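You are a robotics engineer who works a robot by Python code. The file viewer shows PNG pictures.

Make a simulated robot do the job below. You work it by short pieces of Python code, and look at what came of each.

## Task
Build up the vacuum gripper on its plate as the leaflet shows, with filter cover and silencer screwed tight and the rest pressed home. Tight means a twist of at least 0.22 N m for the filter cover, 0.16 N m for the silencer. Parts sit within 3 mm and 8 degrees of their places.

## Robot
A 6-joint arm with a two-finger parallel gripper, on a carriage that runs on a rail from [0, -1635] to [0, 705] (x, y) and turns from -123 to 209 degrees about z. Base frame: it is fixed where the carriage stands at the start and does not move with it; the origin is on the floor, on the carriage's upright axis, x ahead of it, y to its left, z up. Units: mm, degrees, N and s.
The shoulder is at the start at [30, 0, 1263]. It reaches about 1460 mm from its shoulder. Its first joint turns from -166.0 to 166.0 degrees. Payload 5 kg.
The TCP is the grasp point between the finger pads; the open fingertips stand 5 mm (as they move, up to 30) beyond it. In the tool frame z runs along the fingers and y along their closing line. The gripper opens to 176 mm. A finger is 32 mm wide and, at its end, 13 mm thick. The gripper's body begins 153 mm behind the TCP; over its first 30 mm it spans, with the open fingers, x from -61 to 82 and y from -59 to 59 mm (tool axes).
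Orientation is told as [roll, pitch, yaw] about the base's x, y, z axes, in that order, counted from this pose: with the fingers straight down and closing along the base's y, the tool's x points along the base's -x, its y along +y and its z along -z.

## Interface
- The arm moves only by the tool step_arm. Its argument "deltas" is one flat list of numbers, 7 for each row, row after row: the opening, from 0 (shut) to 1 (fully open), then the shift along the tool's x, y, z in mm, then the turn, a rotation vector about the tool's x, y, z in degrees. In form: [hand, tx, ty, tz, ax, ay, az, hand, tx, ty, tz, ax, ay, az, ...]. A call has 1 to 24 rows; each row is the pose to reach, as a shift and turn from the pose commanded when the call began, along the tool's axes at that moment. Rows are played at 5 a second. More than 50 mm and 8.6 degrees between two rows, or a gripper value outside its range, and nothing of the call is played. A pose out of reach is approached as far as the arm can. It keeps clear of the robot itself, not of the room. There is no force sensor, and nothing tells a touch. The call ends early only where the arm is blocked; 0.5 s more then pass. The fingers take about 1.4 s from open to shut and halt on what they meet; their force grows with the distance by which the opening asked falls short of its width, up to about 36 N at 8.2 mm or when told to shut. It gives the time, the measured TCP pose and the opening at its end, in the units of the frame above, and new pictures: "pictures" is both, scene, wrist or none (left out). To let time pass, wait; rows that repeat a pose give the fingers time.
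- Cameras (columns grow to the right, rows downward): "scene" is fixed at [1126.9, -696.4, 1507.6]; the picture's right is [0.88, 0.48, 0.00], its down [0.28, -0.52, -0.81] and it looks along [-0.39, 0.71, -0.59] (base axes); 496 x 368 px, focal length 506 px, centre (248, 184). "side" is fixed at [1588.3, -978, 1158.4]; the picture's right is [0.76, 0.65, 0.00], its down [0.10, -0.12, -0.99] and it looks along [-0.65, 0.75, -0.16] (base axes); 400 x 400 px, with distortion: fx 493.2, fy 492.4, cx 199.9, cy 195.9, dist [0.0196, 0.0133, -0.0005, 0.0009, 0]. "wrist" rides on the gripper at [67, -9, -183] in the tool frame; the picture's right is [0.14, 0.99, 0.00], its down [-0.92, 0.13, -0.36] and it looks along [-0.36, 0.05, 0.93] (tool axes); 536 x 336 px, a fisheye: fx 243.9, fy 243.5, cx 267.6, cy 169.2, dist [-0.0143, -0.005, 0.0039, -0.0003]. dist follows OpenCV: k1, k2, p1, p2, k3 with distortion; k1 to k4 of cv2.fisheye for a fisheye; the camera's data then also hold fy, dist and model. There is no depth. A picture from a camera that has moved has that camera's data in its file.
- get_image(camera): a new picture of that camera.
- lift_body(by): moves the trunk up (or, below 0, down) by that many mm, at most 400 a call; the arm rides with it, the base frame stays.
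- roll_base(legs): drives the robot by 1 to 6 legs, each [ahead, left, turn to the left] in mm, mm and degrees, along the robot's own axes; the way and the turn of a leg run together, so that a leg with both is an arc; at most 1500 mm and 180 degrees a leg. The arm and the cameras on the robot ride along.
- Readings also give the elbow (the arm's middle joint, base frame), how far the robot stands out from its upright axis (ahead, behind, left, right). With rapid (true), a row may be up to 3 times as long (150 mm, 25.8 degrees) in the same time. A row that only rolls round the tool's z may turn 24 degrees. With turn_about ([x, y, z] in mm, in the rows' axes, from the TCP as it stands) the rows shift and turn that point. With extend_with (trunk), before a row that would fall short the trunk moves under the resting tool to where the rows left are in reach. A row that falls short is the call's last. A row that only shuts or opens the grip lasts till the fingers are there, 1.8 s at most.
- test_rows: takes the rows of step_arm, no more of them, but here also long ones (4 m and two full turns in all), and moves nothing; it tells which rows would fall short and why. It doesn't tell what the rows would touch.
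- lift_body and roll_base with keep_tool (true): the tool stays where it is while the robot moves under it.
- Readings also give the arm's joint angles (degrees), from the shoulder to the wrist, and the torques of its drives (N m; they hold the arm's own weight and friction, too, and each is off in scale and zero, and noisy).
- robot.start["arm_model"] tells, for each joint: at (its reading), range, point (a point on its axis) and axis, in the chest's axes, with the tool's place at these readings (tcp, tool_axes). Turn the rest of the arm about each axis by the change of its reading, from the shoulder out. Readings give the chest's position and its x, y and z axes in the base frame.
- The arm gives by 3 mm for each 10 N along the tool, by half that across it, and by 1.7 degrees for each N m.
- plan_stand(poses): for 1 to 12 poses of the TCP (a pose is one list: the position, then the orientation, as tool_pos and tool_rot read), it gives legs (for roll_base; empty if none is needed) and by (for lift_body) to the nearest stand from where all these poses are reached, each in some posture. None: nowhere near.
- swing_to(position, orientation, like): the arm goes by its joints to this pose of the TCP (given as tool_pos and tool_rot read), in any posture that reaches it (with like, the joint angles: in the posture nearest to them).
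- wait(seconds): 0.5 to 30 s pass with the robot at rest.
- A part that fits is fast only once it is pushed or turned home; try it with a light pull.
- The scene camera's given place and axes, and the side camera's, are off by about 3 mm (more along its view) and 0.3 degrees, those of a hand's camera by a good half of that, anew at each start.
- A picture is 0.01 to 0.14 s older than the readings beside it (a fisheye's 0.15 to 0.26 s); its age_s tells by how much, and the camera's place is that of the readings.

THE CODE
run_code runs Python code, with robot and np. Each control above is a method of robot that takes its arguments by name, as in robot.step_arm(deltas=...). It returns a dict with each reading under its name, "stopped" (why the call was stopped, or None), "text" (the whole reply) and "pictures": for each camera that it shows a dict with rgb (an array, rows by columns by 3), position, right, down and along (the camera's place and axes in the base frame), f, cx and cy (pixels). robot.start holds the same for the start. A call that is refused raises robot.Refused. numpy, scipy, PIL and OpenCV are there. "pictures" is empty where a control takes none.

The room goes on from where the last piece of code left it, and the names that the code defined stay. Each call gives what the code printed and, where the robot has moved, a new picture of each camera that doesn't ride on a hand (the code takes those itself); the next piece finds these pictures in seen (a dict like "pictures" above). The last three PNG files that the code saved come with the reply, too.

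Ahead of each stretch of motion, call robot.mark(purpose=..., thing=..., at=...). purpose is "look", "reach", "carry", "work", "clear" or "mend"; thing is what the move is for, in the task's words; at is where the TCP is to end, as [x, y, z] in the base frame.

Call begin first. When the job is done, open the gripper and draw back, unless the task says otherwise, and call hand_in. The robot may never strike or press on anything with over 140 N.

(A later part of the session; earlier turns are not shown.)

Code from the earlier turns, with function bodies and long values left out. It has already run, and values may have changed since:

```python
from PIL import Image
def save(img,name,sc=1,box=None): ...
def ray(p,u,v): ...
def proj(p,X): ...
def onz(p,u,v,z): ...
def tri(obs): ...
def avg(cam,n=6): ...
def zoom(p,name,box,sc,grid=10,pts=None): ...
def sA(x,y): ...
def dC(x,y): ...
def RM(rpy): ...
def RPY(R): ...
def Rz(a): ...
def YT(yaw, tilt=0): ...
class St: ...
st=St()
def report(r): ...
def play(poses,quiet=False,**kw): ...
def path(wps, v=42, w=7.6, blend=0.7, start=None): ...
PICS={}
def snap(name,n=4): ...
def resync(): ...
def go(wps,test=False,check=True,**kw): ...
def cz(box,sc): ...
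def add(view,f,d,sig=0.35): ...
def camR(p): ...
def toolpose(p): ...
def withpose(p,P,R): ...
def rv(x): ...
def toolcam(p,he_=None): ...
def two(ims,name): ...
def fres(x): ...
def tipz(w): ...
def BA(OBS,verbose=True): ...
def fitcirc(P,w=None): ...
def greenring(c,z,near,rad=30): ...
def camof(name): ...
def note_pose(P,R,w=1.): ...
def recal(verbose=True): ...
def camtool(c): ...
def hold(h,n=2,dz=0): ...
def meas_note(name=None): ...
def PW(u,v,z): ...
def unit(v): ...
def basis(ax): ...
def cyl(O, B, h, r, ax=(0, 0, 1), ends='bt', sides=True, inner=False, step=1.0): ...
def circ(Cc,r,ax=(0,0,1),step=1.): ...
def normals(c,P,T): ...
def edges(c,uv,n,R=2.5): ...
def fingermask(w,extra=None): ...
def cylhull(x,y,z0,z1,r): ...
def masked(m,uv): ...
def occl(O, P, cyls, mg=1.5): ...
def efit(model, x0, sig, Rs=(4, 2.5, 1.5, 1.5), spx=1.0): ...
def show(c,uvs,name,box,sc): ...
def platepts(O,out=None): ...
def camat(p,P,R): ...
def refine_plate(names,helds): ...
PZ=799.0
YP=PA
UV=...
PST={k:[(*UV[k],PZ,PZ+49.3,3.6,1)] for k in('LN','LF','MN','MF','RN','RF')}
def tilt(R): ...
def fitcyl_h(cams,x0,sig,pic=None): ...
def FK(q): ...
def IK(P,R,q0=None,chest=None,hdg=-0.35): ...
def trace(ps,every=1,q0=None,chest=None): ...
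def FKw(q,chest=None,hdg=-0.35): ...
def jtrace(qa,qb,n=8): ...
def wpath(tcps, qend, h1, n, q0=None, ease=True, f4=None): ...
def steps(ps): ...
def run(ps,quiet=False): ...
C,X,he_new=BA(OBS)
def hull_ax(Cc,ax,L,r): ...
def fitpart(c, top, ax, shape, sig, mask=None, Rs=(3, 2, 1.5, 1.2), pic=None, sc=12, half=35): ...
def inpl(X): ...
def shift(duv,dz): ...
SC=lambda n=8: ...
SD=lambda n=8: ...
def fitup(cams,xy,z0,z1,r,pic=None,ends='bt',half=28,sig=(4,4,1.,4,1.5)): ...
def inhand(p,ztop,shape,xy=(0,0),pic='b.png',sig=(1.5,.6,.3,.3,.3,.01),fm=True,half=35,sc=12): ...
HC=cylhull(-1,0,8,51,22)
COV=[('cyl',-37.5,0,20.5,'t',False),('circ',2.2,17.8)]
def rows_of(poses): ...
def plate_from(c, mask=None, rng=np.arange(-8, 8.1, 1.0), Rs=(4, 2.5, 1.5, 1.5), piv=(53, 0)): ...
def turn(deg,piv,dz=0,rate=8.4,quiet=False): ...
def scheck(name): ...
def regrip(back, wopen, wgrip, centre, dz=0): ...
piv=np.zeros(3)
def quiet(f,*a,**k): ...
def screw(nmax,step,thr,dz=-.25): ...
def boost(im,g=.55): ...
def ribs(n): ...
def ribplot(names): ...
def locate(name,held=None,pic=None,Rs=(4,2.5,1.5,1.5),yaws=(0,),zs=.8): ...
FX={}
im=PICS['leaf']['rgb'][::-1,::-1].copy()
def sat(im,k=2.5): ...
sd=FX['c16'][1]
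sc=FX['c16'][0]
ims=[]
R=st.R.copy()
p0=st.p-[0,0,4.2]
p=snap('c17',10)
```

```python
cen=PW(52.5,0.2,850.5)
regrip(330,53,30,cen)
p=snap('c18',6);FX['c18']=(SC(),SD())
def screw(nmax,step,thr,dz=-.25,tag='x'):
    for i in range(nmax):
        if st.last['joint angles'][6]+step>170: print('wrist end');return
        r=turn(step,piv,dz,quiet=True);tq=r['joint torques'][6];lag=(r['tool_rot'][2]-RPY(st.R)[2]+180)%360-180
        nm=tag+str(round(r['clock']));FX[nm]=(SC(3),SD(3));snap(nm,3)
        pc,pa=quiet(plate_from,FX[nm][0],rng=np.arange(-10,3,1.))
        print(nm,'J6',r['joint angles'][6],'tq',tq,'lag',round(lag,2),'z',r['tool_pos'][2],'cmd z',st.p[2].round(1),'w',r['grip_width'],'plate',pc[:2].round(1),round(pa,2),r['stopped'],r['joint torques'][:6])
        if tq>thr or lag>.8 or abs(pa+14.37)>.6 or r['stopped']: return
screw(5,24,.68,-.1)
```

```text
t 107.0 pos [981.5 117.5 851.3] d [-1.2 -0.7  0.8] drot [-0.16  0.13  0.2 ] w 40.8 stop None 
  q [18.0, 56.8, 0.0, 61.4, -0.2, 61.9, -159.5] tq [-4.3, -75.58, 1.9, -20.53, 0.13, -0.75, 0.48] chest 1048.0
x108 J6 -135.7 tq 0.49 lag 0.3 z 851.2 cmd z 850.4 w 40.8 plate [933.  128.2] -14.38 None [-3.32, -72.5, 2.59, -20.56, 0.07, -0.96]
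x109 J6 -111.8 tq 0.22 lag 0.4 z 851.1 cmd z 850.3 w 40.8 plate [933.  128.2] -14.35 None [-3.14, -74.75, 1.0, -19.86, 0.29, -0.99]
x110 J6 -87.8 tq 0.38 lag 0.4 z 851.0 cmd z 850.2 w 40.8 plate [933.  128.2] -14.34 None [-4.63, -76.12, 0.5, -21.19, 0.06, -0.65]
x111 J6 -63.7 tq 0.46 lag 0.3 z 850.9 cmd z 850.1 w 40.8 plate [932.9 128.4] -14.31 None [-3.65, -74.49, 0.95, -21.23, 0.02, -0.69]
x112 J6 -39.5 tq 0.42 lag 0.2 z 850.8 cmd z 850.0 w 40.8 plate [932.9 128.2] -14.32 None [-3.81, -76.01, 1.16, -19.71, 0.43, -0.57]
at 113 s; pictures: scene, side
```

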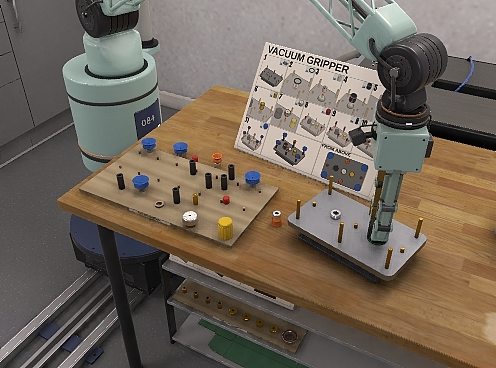

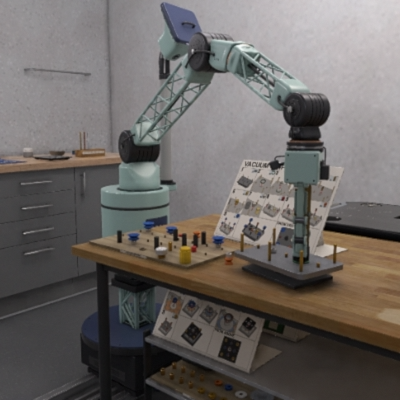

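```python
names=['c18','x108','x109','x110','x111','x112']
ribplot(names)
ims=[zoom(boost(PICS[n]['rgb']),None,(243,120,292,150),10) for n in names]
o=Image.new('RGB',(1470,600))
for i,m in enumerate(ims):o.paste(m,(490*(i%3),300*(i//3)))
o.save('b.png')
for n in names: quiet(locate,n,HC,zs=2,yaws=(0,1.5,3));print(n,inpl(PICS[n]['loc'][0]),RPY(PICS[n]['loc'][1])[2].round(1),quiet(inhand,PICS[n],49.9-37.5,COV,xy=(-.0,0),sig=(1.5,.6,.3,.05,.05,.01),pic=None)[0].round(2))
two([zoom(boost(PICS['ring2']['rgb'],.45),None,(230,226,278,266),14),zoom(boost(PICS['f1']['rgb'],.45),None,(70,0,125,40),14)],'c.png')
```

```text
c18 [ 52.41   0.13 850.35] 141.3 [-1.29  0.27 12.38]
x108 [ 52.35  -0.09 849.91] 119.2 [-1.31  0.27 12.38]
x109 [ 52.38  -0.21 849.7 ] 94.7 [-1.41  0.23 12.38]
x110 [ 52.43  -0.21 849.69] 70.9 [-1.41  0.21 12.38]
x111 [ 52.19  -0.09 849.58] 46.8 [-1.3   0.23 12.38]
x112 [ 52.21   0.16 849.45] 22.9 [-1.2   0.26 12.38]
at 113 s; pictures: a.png, b.png, c.png
```

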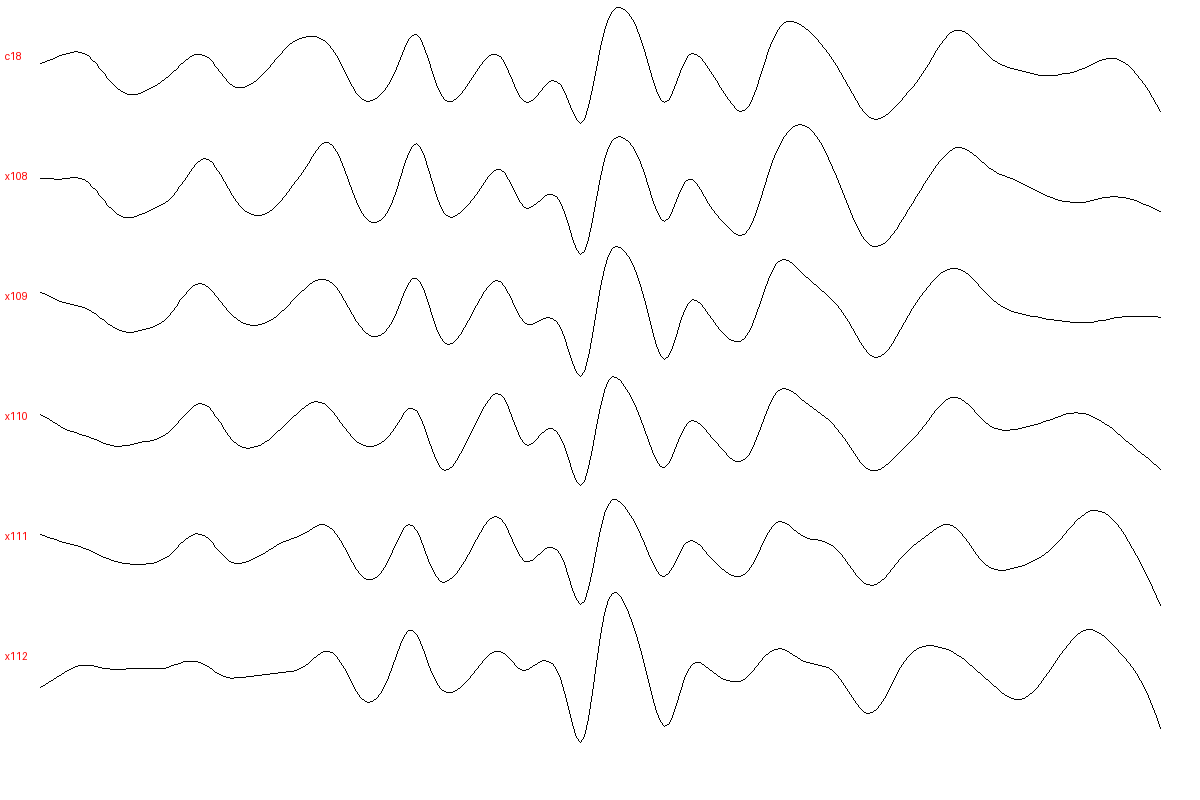

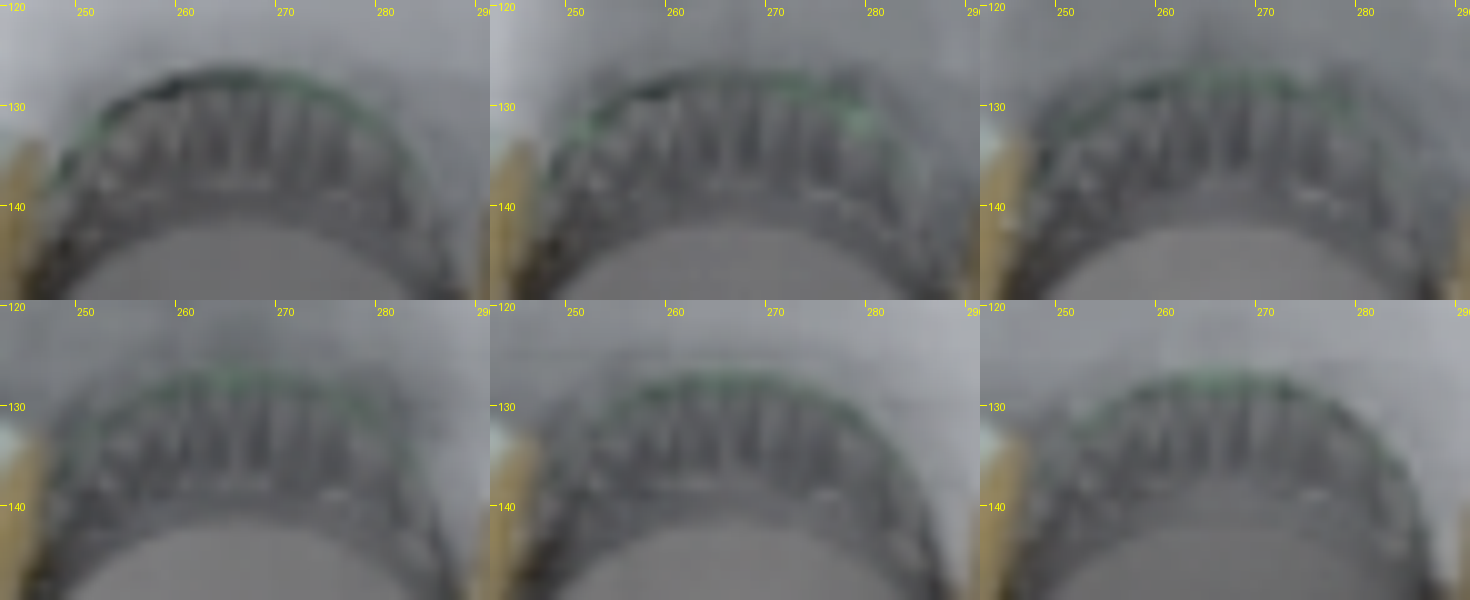

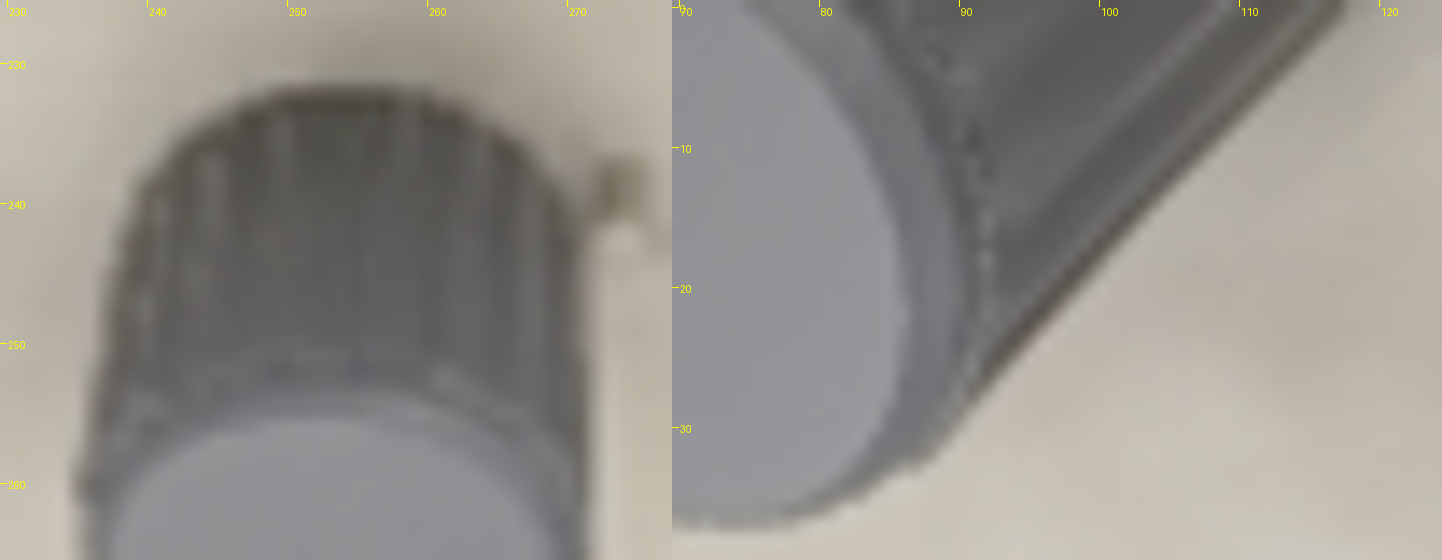

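```python
screw(6,33,.68,-.14)
```

```text
x114 J6 -6.4 tq 0.35 lag 0.1 z 849.6 cmd z 849.9 w 40.0 plate [933.  128.2] -14.34 None [-4.87, -75.21, 1.62, -20.43, 0.13, 0.0]
x116 J6 26.7 tq 0.47 lag -0.2 z 849.4 cmd z 849.7 w 40.0 plate [933.  128.2] -14.36 None [-3.64, -75.06, 0.25, -21.03, 0.23, -0.85]
x117 J6 59.4 tq 0.62 lag 0.2 z 850.0 cmd z 849.6 w 40.0 plate [933.  128.2] -14.33 None [-4.08, -75.5, 0.28, -20.56, 0.31, -0.68]
x118 J6 92.3 tq 0.43 lag 0.1 z 849.8 cmd z 849.4 w 40.0 plate [933.  128.2] -14.34 None [-4.11, -75.27, 1.63, -20.5, 0.25, -0.78]
x119 J6 125.4 tq 0.46 lag 0.2 z 849.0 cmd z 849.3 w 40.0 plate [933.  128.2] -14.33 None [-4.97, -74.36, 1.55, -21.06, 0.22, -0.73]
x121 J6 158.6 tq 0.64 lag 0.1 z 848.9 cmd z 849.2 w 40.0 plate [933.  128.2] -14.33 None [-1.11, -75.64, 2.31, -21.72, -0.3, -1.89]
at 121 s; pictures: scene, side
```

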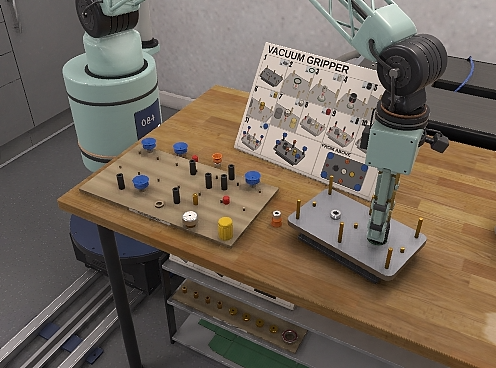

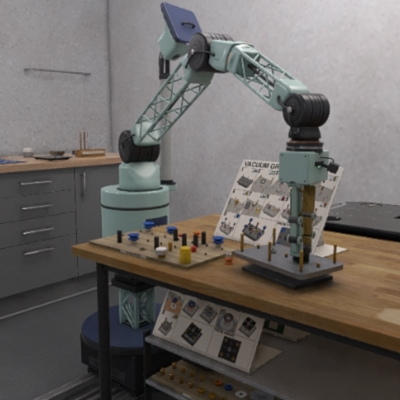

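```python
screw(1,11,.68,-.05)
ribplot(['x112','x114','x116','x117','x118','x119','x121',list(PICS)[-1]])
FX['now']=(SC(10),SD(10))
two([zoom(boost(FX[n][1]['rgb'],.7),None,(290,238,315,268),24,5) for n in('c15','now')],'b.png')
two([zoom(boost(FX[n][0]['rgb'],.7),None,(365,215,393,248),24,5) for n in('c15','now')],'c.png')
```

```text
x122 J6 169.4 tq 0.46 lag 0.2 z 848.8 cmd z 849.1 w 40.0 plate [933.  128.2] -14.34 None [-2.87, -73.6, 0.05, -22.69, -0.69, -1.95]
at 122 s; pictures: scene, side, a.png, b.png, c.png
```

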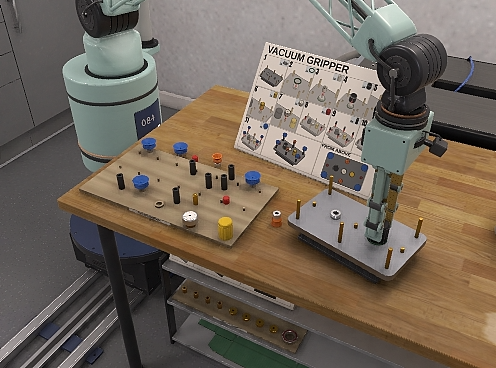

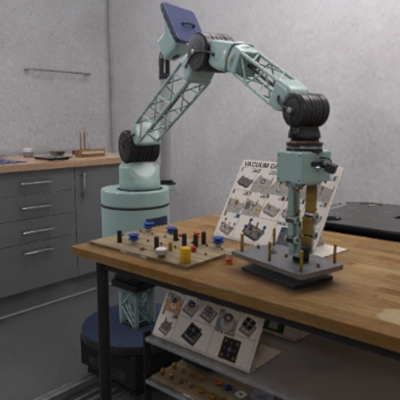

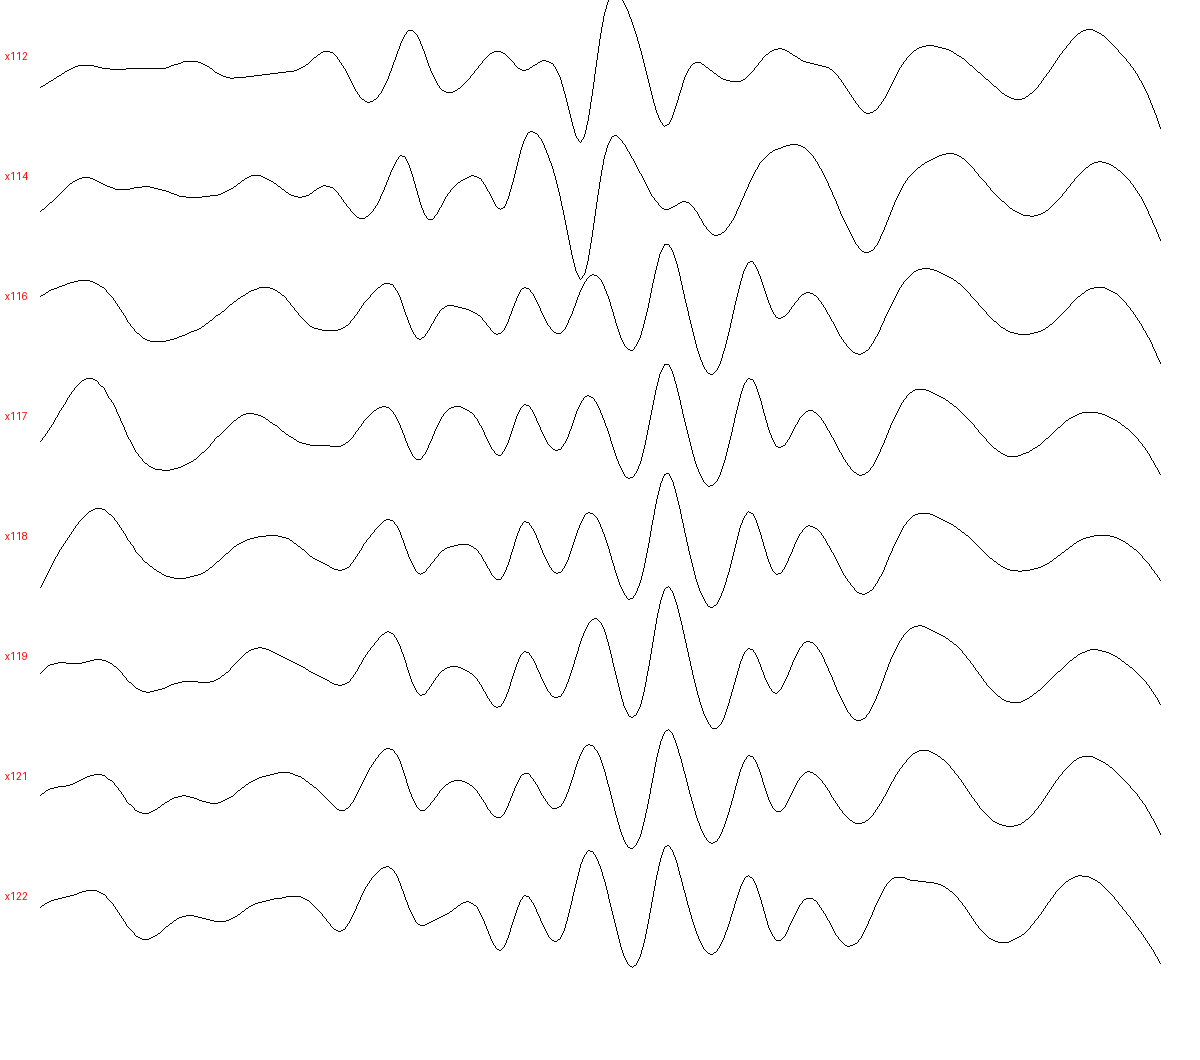

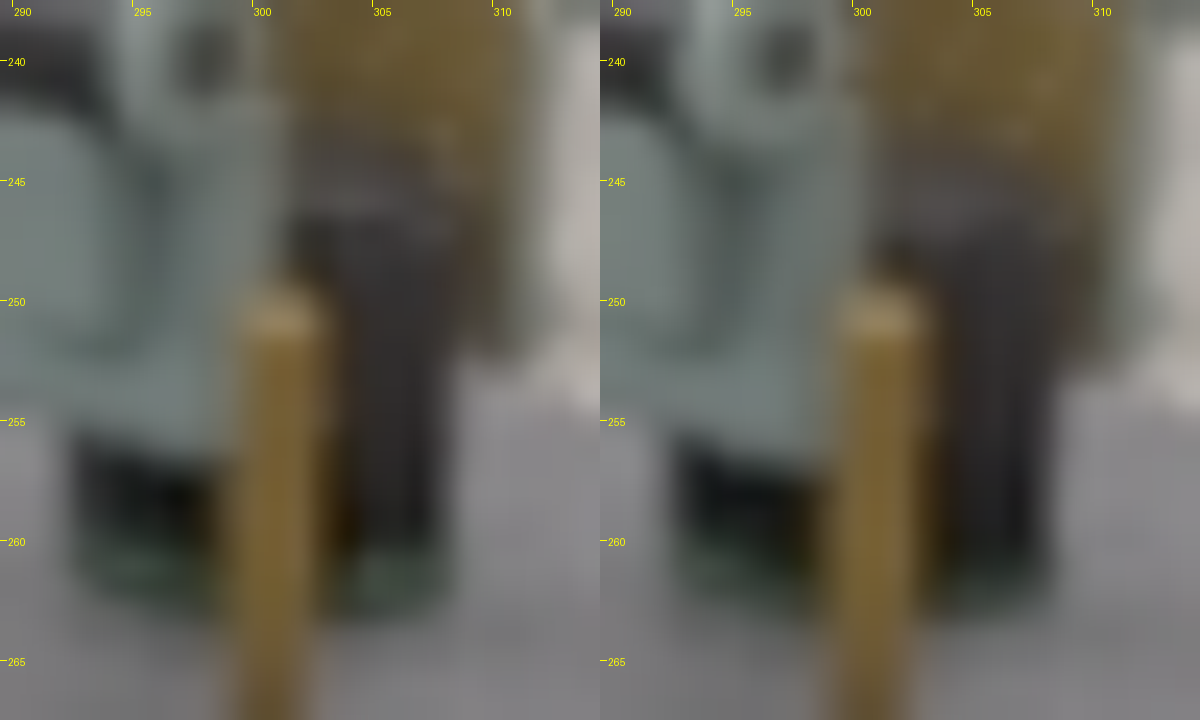

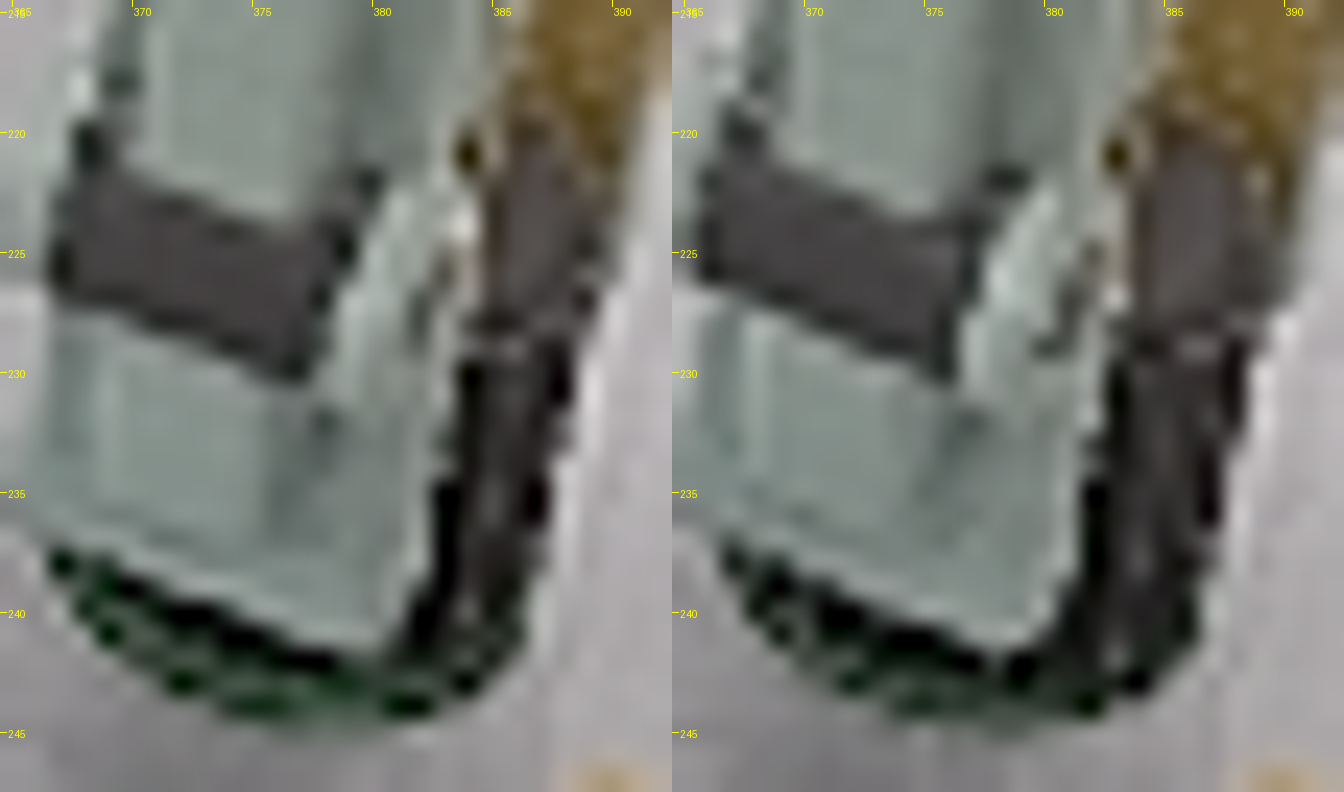

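```python
cen=PW(52.6,0.2,849.8)
regrip(220,53,30,cen)
p=snap('c19',6)
screw(8,25,.8,-.1)
```

```text
t 126.1 pos [982.6 117.7 849.7] d [-0.2 -0.5 -0.1] drot [0.  0.  0.1] w 41.6 stop None 
  q [18.0, 56.8, 0.0, 61.5, -0.1, 61.7, -50.4] tq [-0.69, -76.03, 1.44, -19.09, -0.44, 0.15, 0.35] chest 1048.0
x128 J6 -25.7 tq 0.62 lag 0.3 z 849.7 cmd z 849.7 w 41.6 plate [932.9 128.2] -14.33 None [-1.95, -80.02, 1.61, -22.16, -0.44, 0.23]
x129 J6 -1.3 tq 0.85 lag 0.9 z 849.0 cmd z 849.6 w 39.9 plate [933.  128.3] -14.34 None [-0.79, -78.37, 1.56, -20.21, -0.08, 0.27]
at 129 s; pictures: scene, side
```

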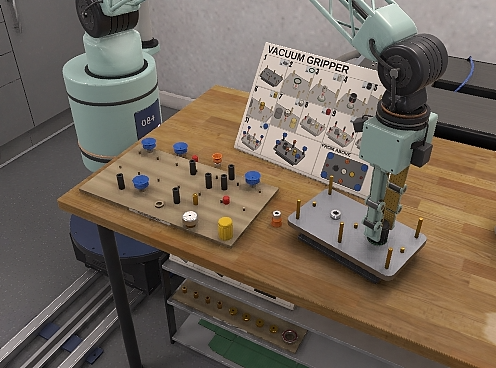

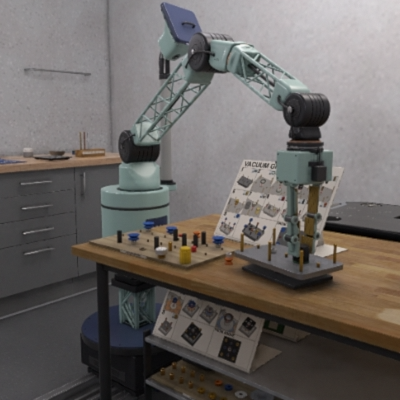

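```python
screw(1,6,.8,0)
ribplot(['c19','x128','x129',list(PICS)[-1]])
```

```text
x130 J6 4.6 tq 0.83 lag 1.0 z 849.0 cmd z 849.6 w 39.9 plate [933.  128.2] -14.34 None [-0.32, -76.62, 2.16, -21.43, -0.19, 0.11]
at 130 s; pictures: scene, side, a.png
```

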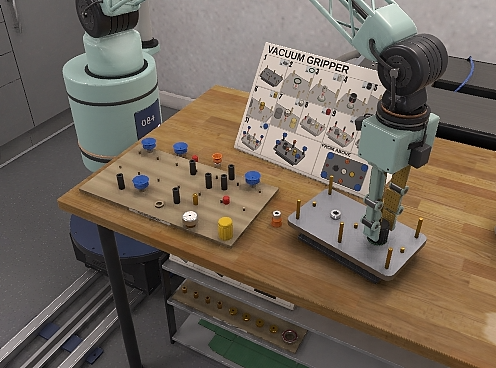

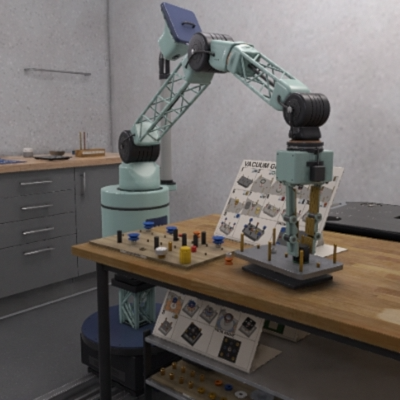

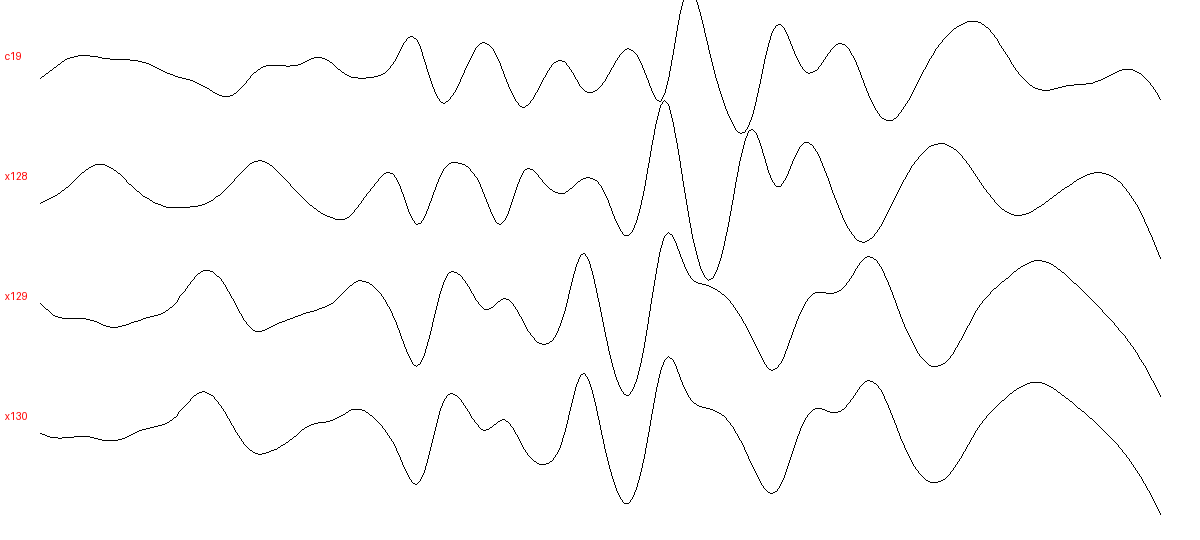

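```python
noz=fitup([C['ring1'],C['f1'],C['a'],C['scene']],X['noz'],760,788,5.5,'a.png',half=22)
yel=fitup([C['ring1'],C['f1'],C['a'],C['scene']],X['yel'],760,801,15,'b.png',half=28)
two([zoom(C['f1'],None,(370,110,420,160),14,5),zoom(C['ring1'],None,(72,80,112,120),17,5)],'c.png')
```

```text
[557.97  75.3  761.27 788.51   5.67] [0.15 0.14 0.34 0.32 0.1 ]
[679.48  11.1  760.33 802.97  14.91] [0.19 0.16 0.27 0.27 0.14]
at 130 s; pictures: a.png, b.png, c.png
```

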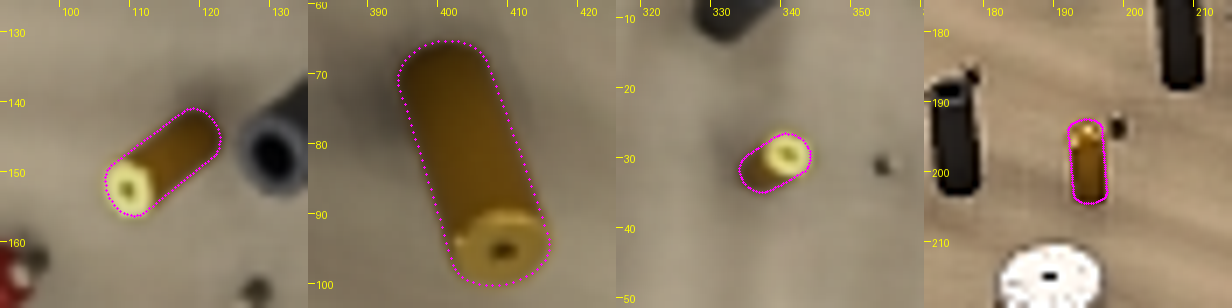

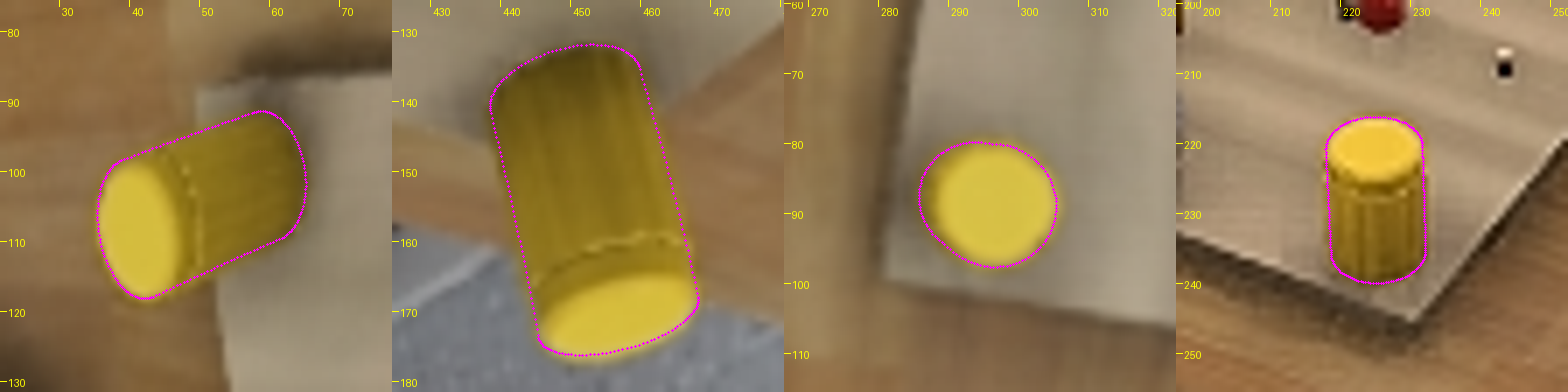

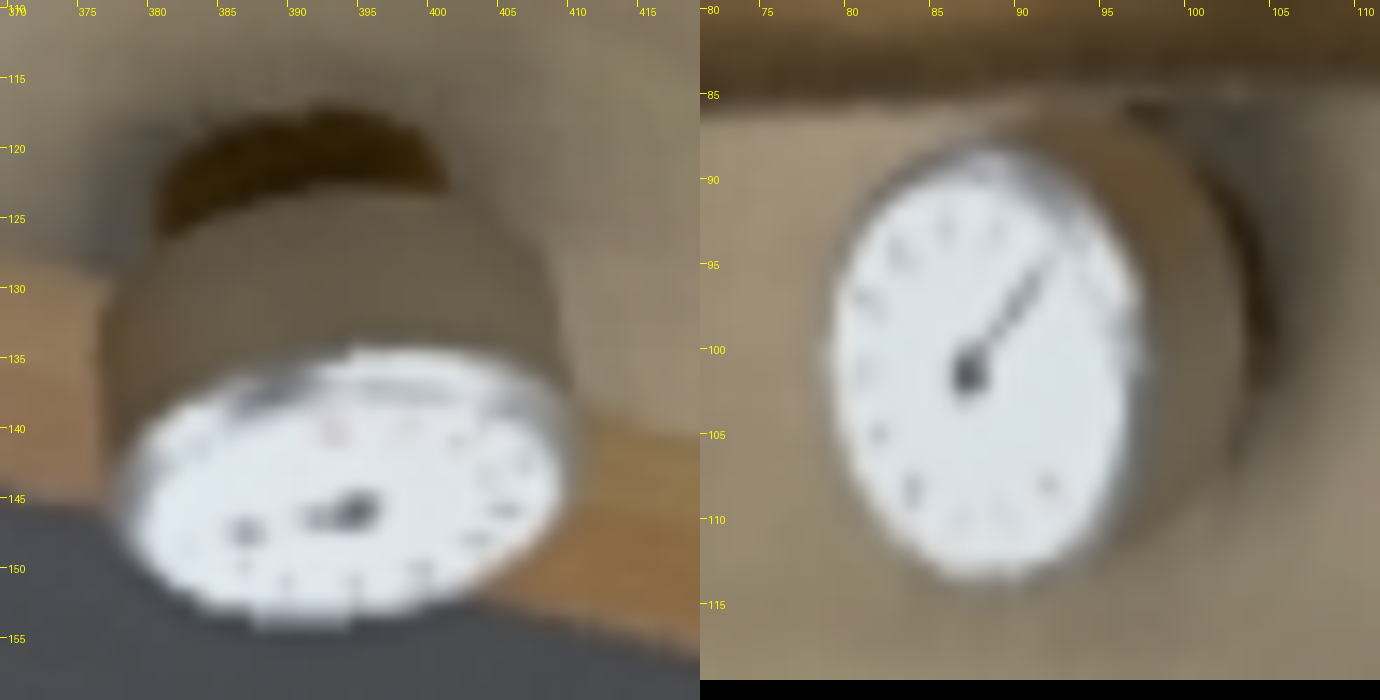

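```python
TRAY=760.3;TIP=30.3
PST['fb']=[(*UV['fb'],PZ,PZ+3,21,0),(*UV['fb'],PZ,841,20.5,0)]
UV['sb']=(-52.8,0)
def release_reach(wrel,zsafe,G,yaw,wopen,zabove,dzrel=0.,thing='',prev='',via=None,R1=None):
    # let go, draw up, and go on in one flow to the next grasp
    R=st.R.copy();p1=st.p+[0,0,dzrel];w0=st.last['grip_width'];R1=YT(yaw) if R1 is None else R1
    robot.mark(purpose='clear',thing=prev,at=[float(p1[0]),float(p1[1]),float(zsafe)])
    ps=[((st.p+p1)/2,R,max(st.h,(w0+2)/176)),(p1,R,wrel/176),(p1+[0,0,.5],R,wrel/176)]
    G=np.array(G,float);top=np.r_[p1[:2],zsafe];d=unit(np.r_[G[:2]-p1[:2],0])
    wp=[(top-[0,0,18],R,wrel/176,26),(top+d*25,R,None,34)]+(via or [])+[(np.r_[G[:2],zabove+22]-d*22,R1,wopen/176),(np.r_[G[:2],zabove],R1,None,26),(G+[0,0,8],R1,None,16),(G,R1,None,6)]
    allp=ps+path(wp,start=ps[-1],blend=.6)
    k=next(i for i,q in enumerate(allp) if q[0][2]>zsafe-12)
    check(allp)
    # the mark changes where the hand is clear
    robot.mark(purpose='reach',thing=thing,at=[float(a) for a in G])
    return play(allp)
def check(ps):
    a,b=steps(ps);assert a<50 and b<8.6,(a,b)
    k=max(1,int(np.ceil(len(ps)/24)));t=robot.test_rows(deltas=rows_of(ps[::-1][::k][::-1]))['text']
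    assert 'every row is in reach' in t,t
def release(wrel,zsafe,dzrel,prev,toward):
    R=st.R.copy();p1=st.p+[0,0,dzrel];w0=st.last['grip_width'];d=unit(np.r_[np.array(toward[:2])-p1[:2],0]);top=np.r_[p1[:2],zsafe]
    robot.mark(purpose='clear',thing=prev,at=[float(a) for a in top])
    ps=[((st.p+p1)/2,R,max(st.h,(w0+2)/176)),(p1,R,wrel/176),(p1+[0,0,.5],R,wrel/176)]
    ps+=path([(top-[0,0,14],R,wrel/176,24),(top+d*8,R,None,24)],start=ps[-1],blend=.5)
    check(ps);return play(ps)
def reach(G,yaw,wopen,zabove,thing,via=None,R1=None):
    G=np.array(G,float);d=unit(np.r_[G[:2]-st.p[:2],0]);R1=YT(yaw) if R1 is None else R1
    robot.mark(purpose='reach',thing=thing,at=[float(a) for a in G])
    wp=(via or [])+[(np.r_[G[:2],zabove+22]-d*22,R1,wopen/176),(np.r_[G[:2],zabove],R1,None,26),(G+[0,0,8],R1,None,16),(G,R1,None,6)]
    ps=path(wp,blend=.6);check(ps);return play(ps)
del release_reach
Gn=[558,75.3,775+TIP]
release(53,897,0.3,'filter cover',Gn)
p=snap('n0',4);locate('n0');note_pose(*p['loc'],2);recal()
reach(Gn,-20,28,850,'nozzle',via=[((760,100,895),YT(-20),36/176)])
p=snap('n1',6);meas_note('n1');recal()
NOZ=[('cyl',-28,0,5.8,'bt',True),('circ',0,1.3)]
Pg=toolpose(p)[0];print(Pg)
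top,ax=inhand(p,Pg[2]-788.3,NOZ,sig=(2.5,2.5,.3,.3,.3,.01),half=25,sc=14);print(top)
```

```text
t 131.9 pos [975.  116.  897.6] d [ 0.2 -1.4  0.6] drot [0.04 0.09 0.2 ] w 52.9 stop None 
  q [18.2, 54.1, 0.0, 61.2, 0.0, 64.6, 5.2] tq [-1.26, -73.25, 0.49, -19.28, -0.56, 0.12, 0.35] chest 1048.0
n0 fix [ 0.78  0.32  0.22  0.02 -0.    0.03] sd [0.22 0.25 0.36] tool in plate axes [ 46.45  -2.3  898.35] rms 0.32 n 347
recal [ 0.22  0.06  0.28  0.   -0.01  0.02]
t 135.6 pos [559.5  73.9 805.5] d [ 1.5 -1.4  0.2] drot [ 0.28 -0.1   0.1 ] w 28.4 stop None 
  q [34.0, 35.3, 0.0, 121.2, 0.4, 23.5, -14.8] tq [-1.25, -49.49, 1.72, -9.57, -0.58, 0.24, 0.39] chest 1048.0
recal [ 0.24 -0.35 -0.05  0.03 -0.01  0.02]
[559.37257991  73.34125296 805.14231648]
part shift [ 1.93  1.44  0.01  0.06 -0.01  0.   -0.28] sd [0.2  0.19 0.3  0.29 0.29 0.01]
[ 1.92853285  1.44169316 16.85583812]
at 136 s; pictures: scene, side, b.png
```

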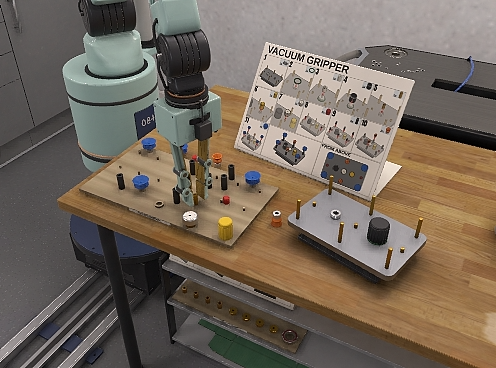

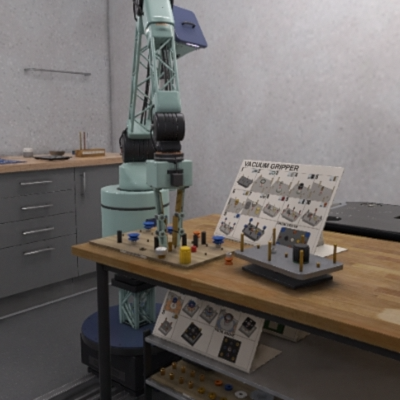

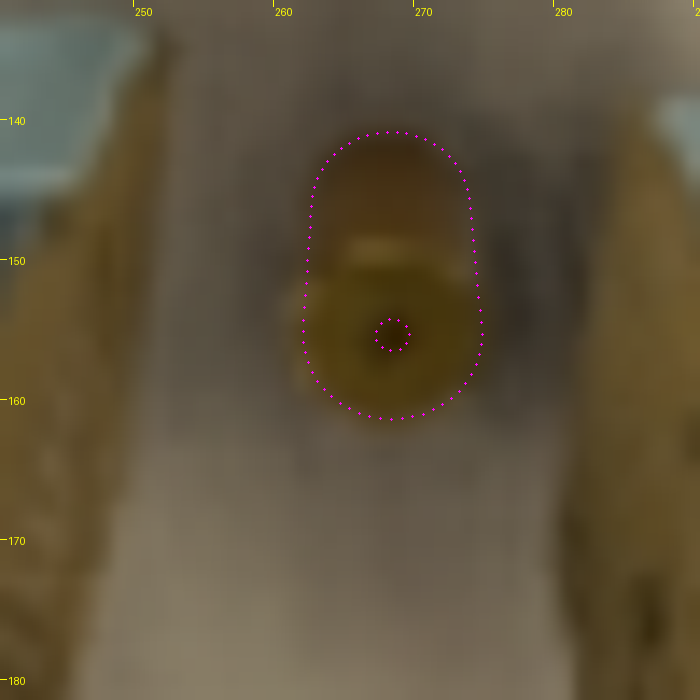

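```python
def grip(d,dia,short=9,dz=0):
    R=st.R.copy();p1=st.p+R@np.array([d[0],d[1],0])+[0,0,dz];w0=st.h*176
    ps=[(p1,R,min(w0,dia+8)/176),(p1,R,(dia+1)/176),(p1,R,max(0,dia-short)/176),(p1,R,max(0,dia-short)/176)]
    return play(ps)
def carry(T,yaw,zlift,zsafe,thing,via=None,R1=None,vend=4):
    T=np.array(T,float);R1=YT(yaw) if R1 is None else R1;d=unit(np.r_[T[:2]-st.p[:2],0])
    robot.mark(purpose='carry',thing=thing,at=[float(a) for a in T])
    wp=[(st.p+[0,0,12],None,None,14),(np.r_[st.p[:2],zlift],None,None,26)]+(via or [(np.r_[st.p[:2],zsafe]+d*90,None,None)])
    wp+=[(np.r_[T[:2],zsafe]-d*18,R1,None),(np.r_[T[:2],max(zsafe-16,T[2]+12)],R1,None,24),(T+[0,0,7],R1,None,16),(T,R1,None,vend)]
    ps=path(wp,blend=.6);check(ps);return play(ps)
grip(top[:2],12)
p=snap('n2',6);Pg=toolpose(p)[0];zb=Pg[2]-TRAY;print(Pg,zb)
top,ax=inhand(p,zb-28,NOZ,sig=(2.5,1,.3,.3,.5,.01),pic=None);bot=top-28*ax;bot[1]=0.1;print(bot)
T=PW(*UV['sb'],815)-YT(YP)@bot
carry(T,YP,845,912,'nozzle')
p=snap('n3',8);HN=cylhull(0,0,zb-29,zb+1,7.5)
P,R=locate('n3',HN,'a.png');top,ax=inhand(p,zb-28,NOZ,sig=(2.5,1,.3,.3,.5,.01),half=25,sc=14);bot=top-28*ax;print(bot,inpl(P+R@bot),tilt(R))
```

```text
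t 137.5 pos [559.   75.  806.5] d [ 2.1 -2.   1.2] drot [ 0.16 -0.06  0.08] w 12.0 stop None 
  q [33.9, 35.2, 0.0, 121.5, 0.3, 23.3, -14.7] tq [-1.3, -47.36, 1.19, -10.38, -0.29, 0.09, 0.48] chest 1048.1
[558.35924753  74.84289601 806.17024707] 45.870247069186235
part shift [-0.17  0.16  0.   -0.02 -0.02 -0.   -0.02] sd [0.24 0.3  0.3  0.29 0.48 0.01]
[-0.18341027  0.1        45.87107829]
t 141.3 pos [881.4 144.3 860.4] d [ 1.   0.4 -0.5] drot [-0.05 -0.19 -0.15] w 12.0 stop None 
  q [18.5, 47.0, 0.0, 82.4, 0.0, 50.4, -4.5] tq [-0.91, -65.48, 0.98, -17.4, -0.46, 0.31, 0.41] chest 1048.0
n3 fix [ 0.41 -0.09 -0.03  0.02  0.05  0.03] sd [0.15 0.2  0.37] tool in plate axes [-52.29  -0.41 860.87] rms 0.34 n 220
part shift [-0.   -0.   -0.   -0.01  0.03  0.    0.06] sd [0.25 0.33 0.3  0.3  0.48 0.01]
[ 0.01146242  0.00175773 45.86870649] [-52.22  -0.48 815.  ] [-0.11 -0.08 -0.13]
at 141 s; pictures: scene, side, a.png, b.png
```

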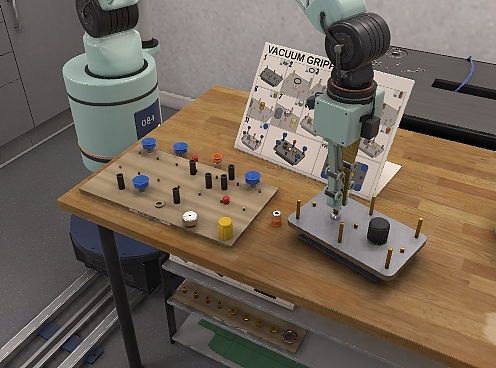

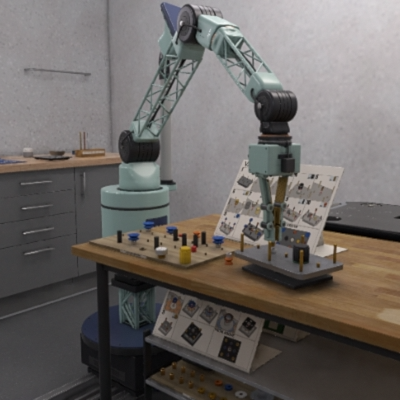

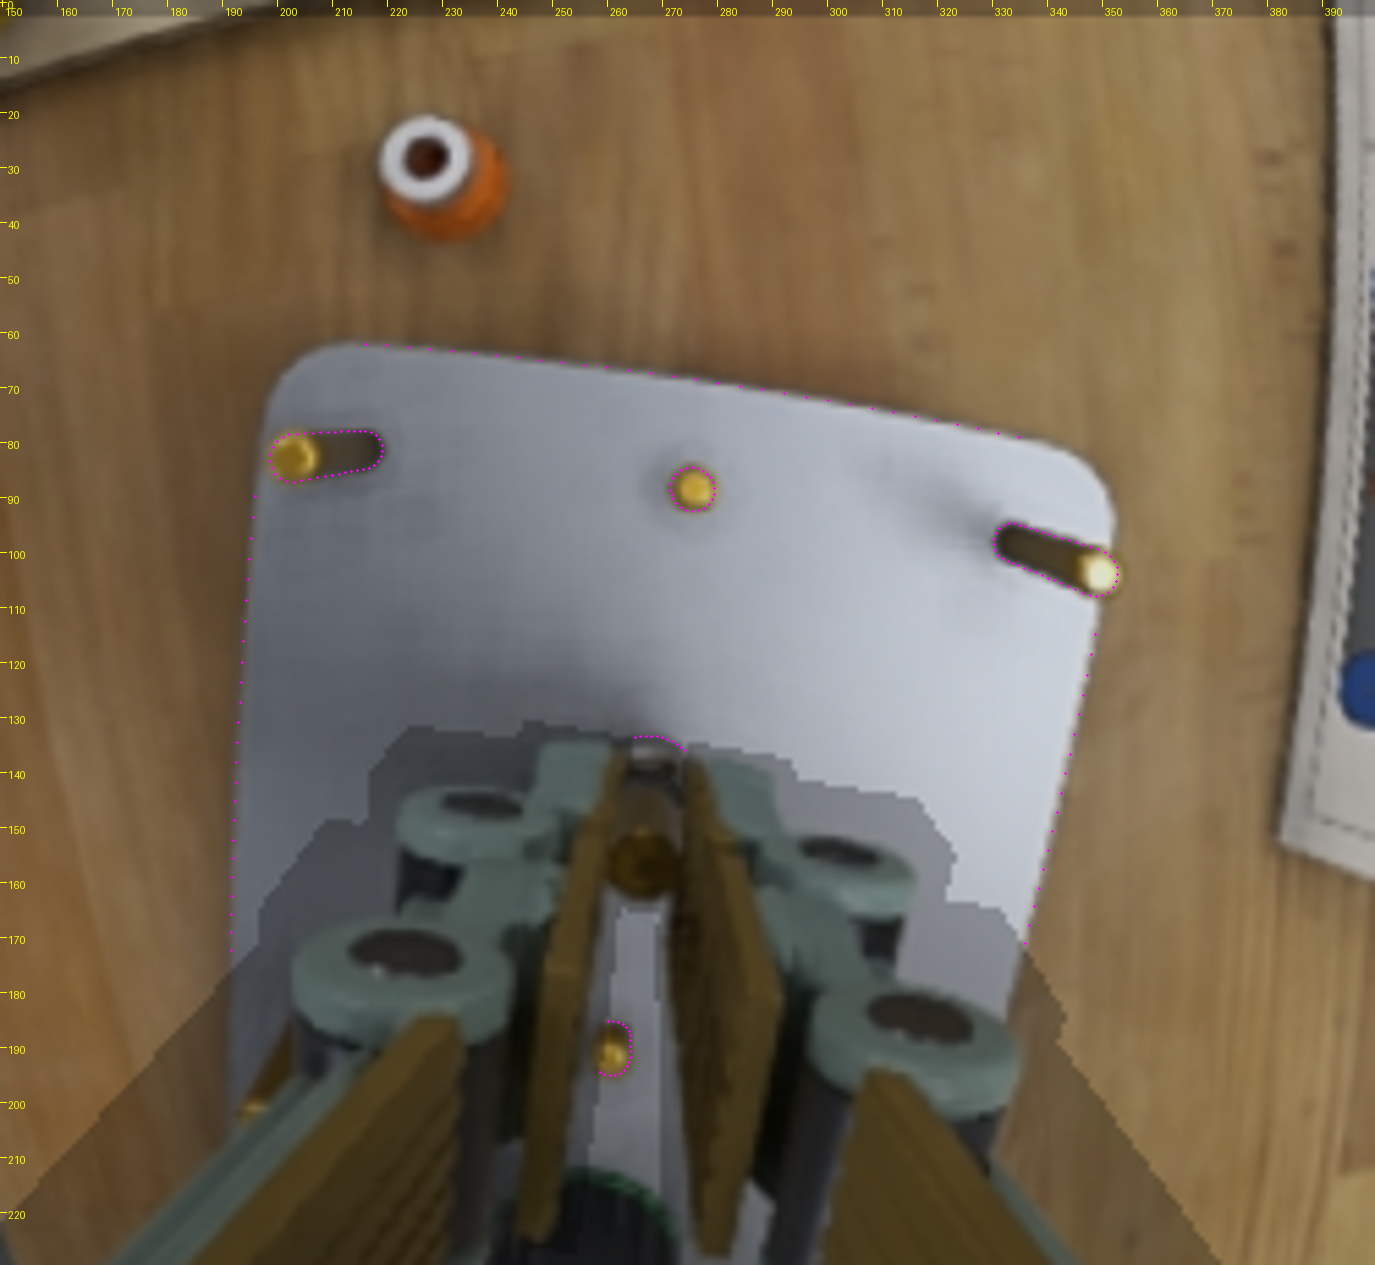

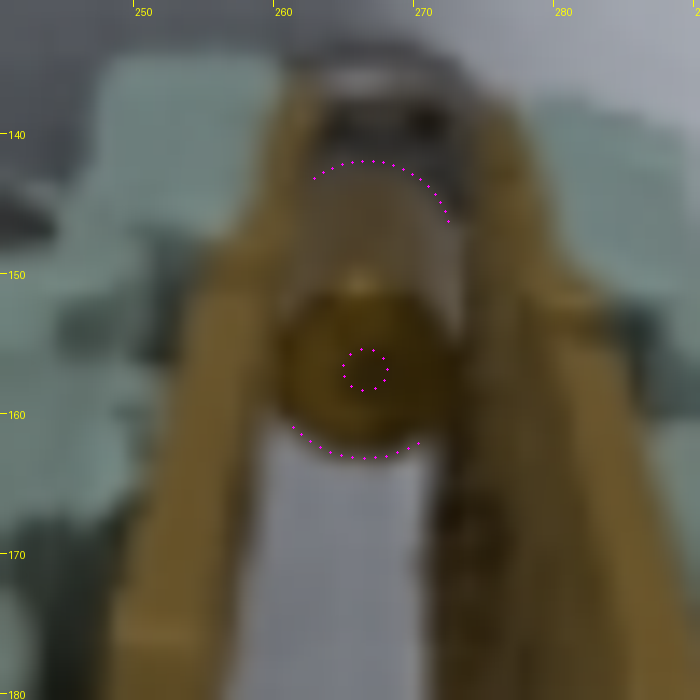

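```python
def fitcircle(cams,c0,r,sig=(1,1,1.5,.6),Rs=(2,1.5,1.2)):
    for c in cams: edges(c,np.zeros((1,2)),np.ones((1,2)))
    A,T=circ([0,0,0],1.,step=.12)
    x,sd,D=efit(lambda x,ref:[(c,x[:3]+A*x[3],T,1) for c in cams],[*c0,r],sig,Rs,spx=.7);return x,sd
cams=[PICS[n]['cam'] for n in('pl2','pl3','pl4','c6','c10','c14','f5')]
x,sd=fitcircle(cams,PW(-52.8,0,811),6.4);print(inpl(x[:3]),x[3].round(2),sd.round(2))
for c in cams: x,sd=fitcircle([c],PW(-52.8,0,810.5),6.4,(1,1,.01,.6));print(inpl(x[:3]),x[3].round(2),inpl(c['position']))
```

```text
[-52.16  -0.05 810.21] 6.71 [0.09 0.07 0.4  0.04]
[-52.18  -0.13 810.5 ] 6.7 [ -14.59   -8.81 1027.36]
[-52.12  -0.04 810.5 ] 6.75 [ -15.8    -7.41 1012.58]
[-52.2   -0.07 810.5 ] 6.84 [ -32.54   -6.26 1086.21]
[-51.95   0.11 810.5 ] 6.67 [  -5.01   37.07 1037.19]
[-52.13  -0.05 810.5 ] 6.65 [  -3.16  -37.35 1035.26]
[-52.1   -0.09 810.5 ] 6.63 [  -2.28  -38.33 1033.69]
[-52.49   0.23 810.5 ] 6.2 [  43.92 -105.02 1042.86]
at 141 s; pictures: none, as the robot has not moved
```

```python
UV['sb']=(-52.1,0);UV['fb']=(52.1,0)
PST['sb']=[(*UV['sb'],PZ,PZ+11,10.2,1)];PST['fb']=[(*UV['fb'],PZ,PZ+3,21,0),(*UV['fb'],PZ,839.5,20.5,0)]
P,R=locate('n3',HN);b=inpl(P+R@bot);e=np.array(UV['sb'])-b[:2];print(e)
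robot.mark(purpose='work',thing='nozzle',at=list(PW(-52.1,0,845)))
go([(shift(e*.8,-2),None,None,2),(shift(e*.8,-10),None,None,3)],blend=.4)
p=snap('n4',6);P,R=locate('n4',HN);top,ax=inhand(p,zb-28,NOZ,sig=(2.5,1,.3,.3,.5,.01),half=25,sc=14);print(top,inpl(P+R@bot))
```

```text
n3 fix [ 0.4  -0.11 -0.03  0.02  0.05  0.02] sd [0.15 0.2  0.37] tool in plate axes [-52.29  -0.42 860.86] rms 0.39 n 225
[0.12 0.49]
t 142.5 pos [881.9 142.6 850.9] d [ 1.3 -1.7  0. ] drot [-0.05 -0.19 -0.15] w 12.0 stop None 
  q [18.6, 47.6, 0.0, 82.6, 0.0, 49.7, -4.6] tq [-0.3, -66.22, -0.22, -16.86, -0.62, 0.31, 0.6] chest 1048.0
n4 fix [-0.06  0.25  0.99  0.01  0.04  0.01] sd [0.14 0.19 0.36] tool in plate axes [-52.02  -0.31 852.21] rms 0.36 n 219
part shift [-0.06  0.07  0.   -0.02 -0.03 -0.   -0.02] sd [0.24 0.3  0.3  0.29 0.48 0.01]
[-0.05660225  0.06595546 17.87133584] [-51.93  -0.3  806.35]
at 142 s; pictures: scene, side, b.png
```

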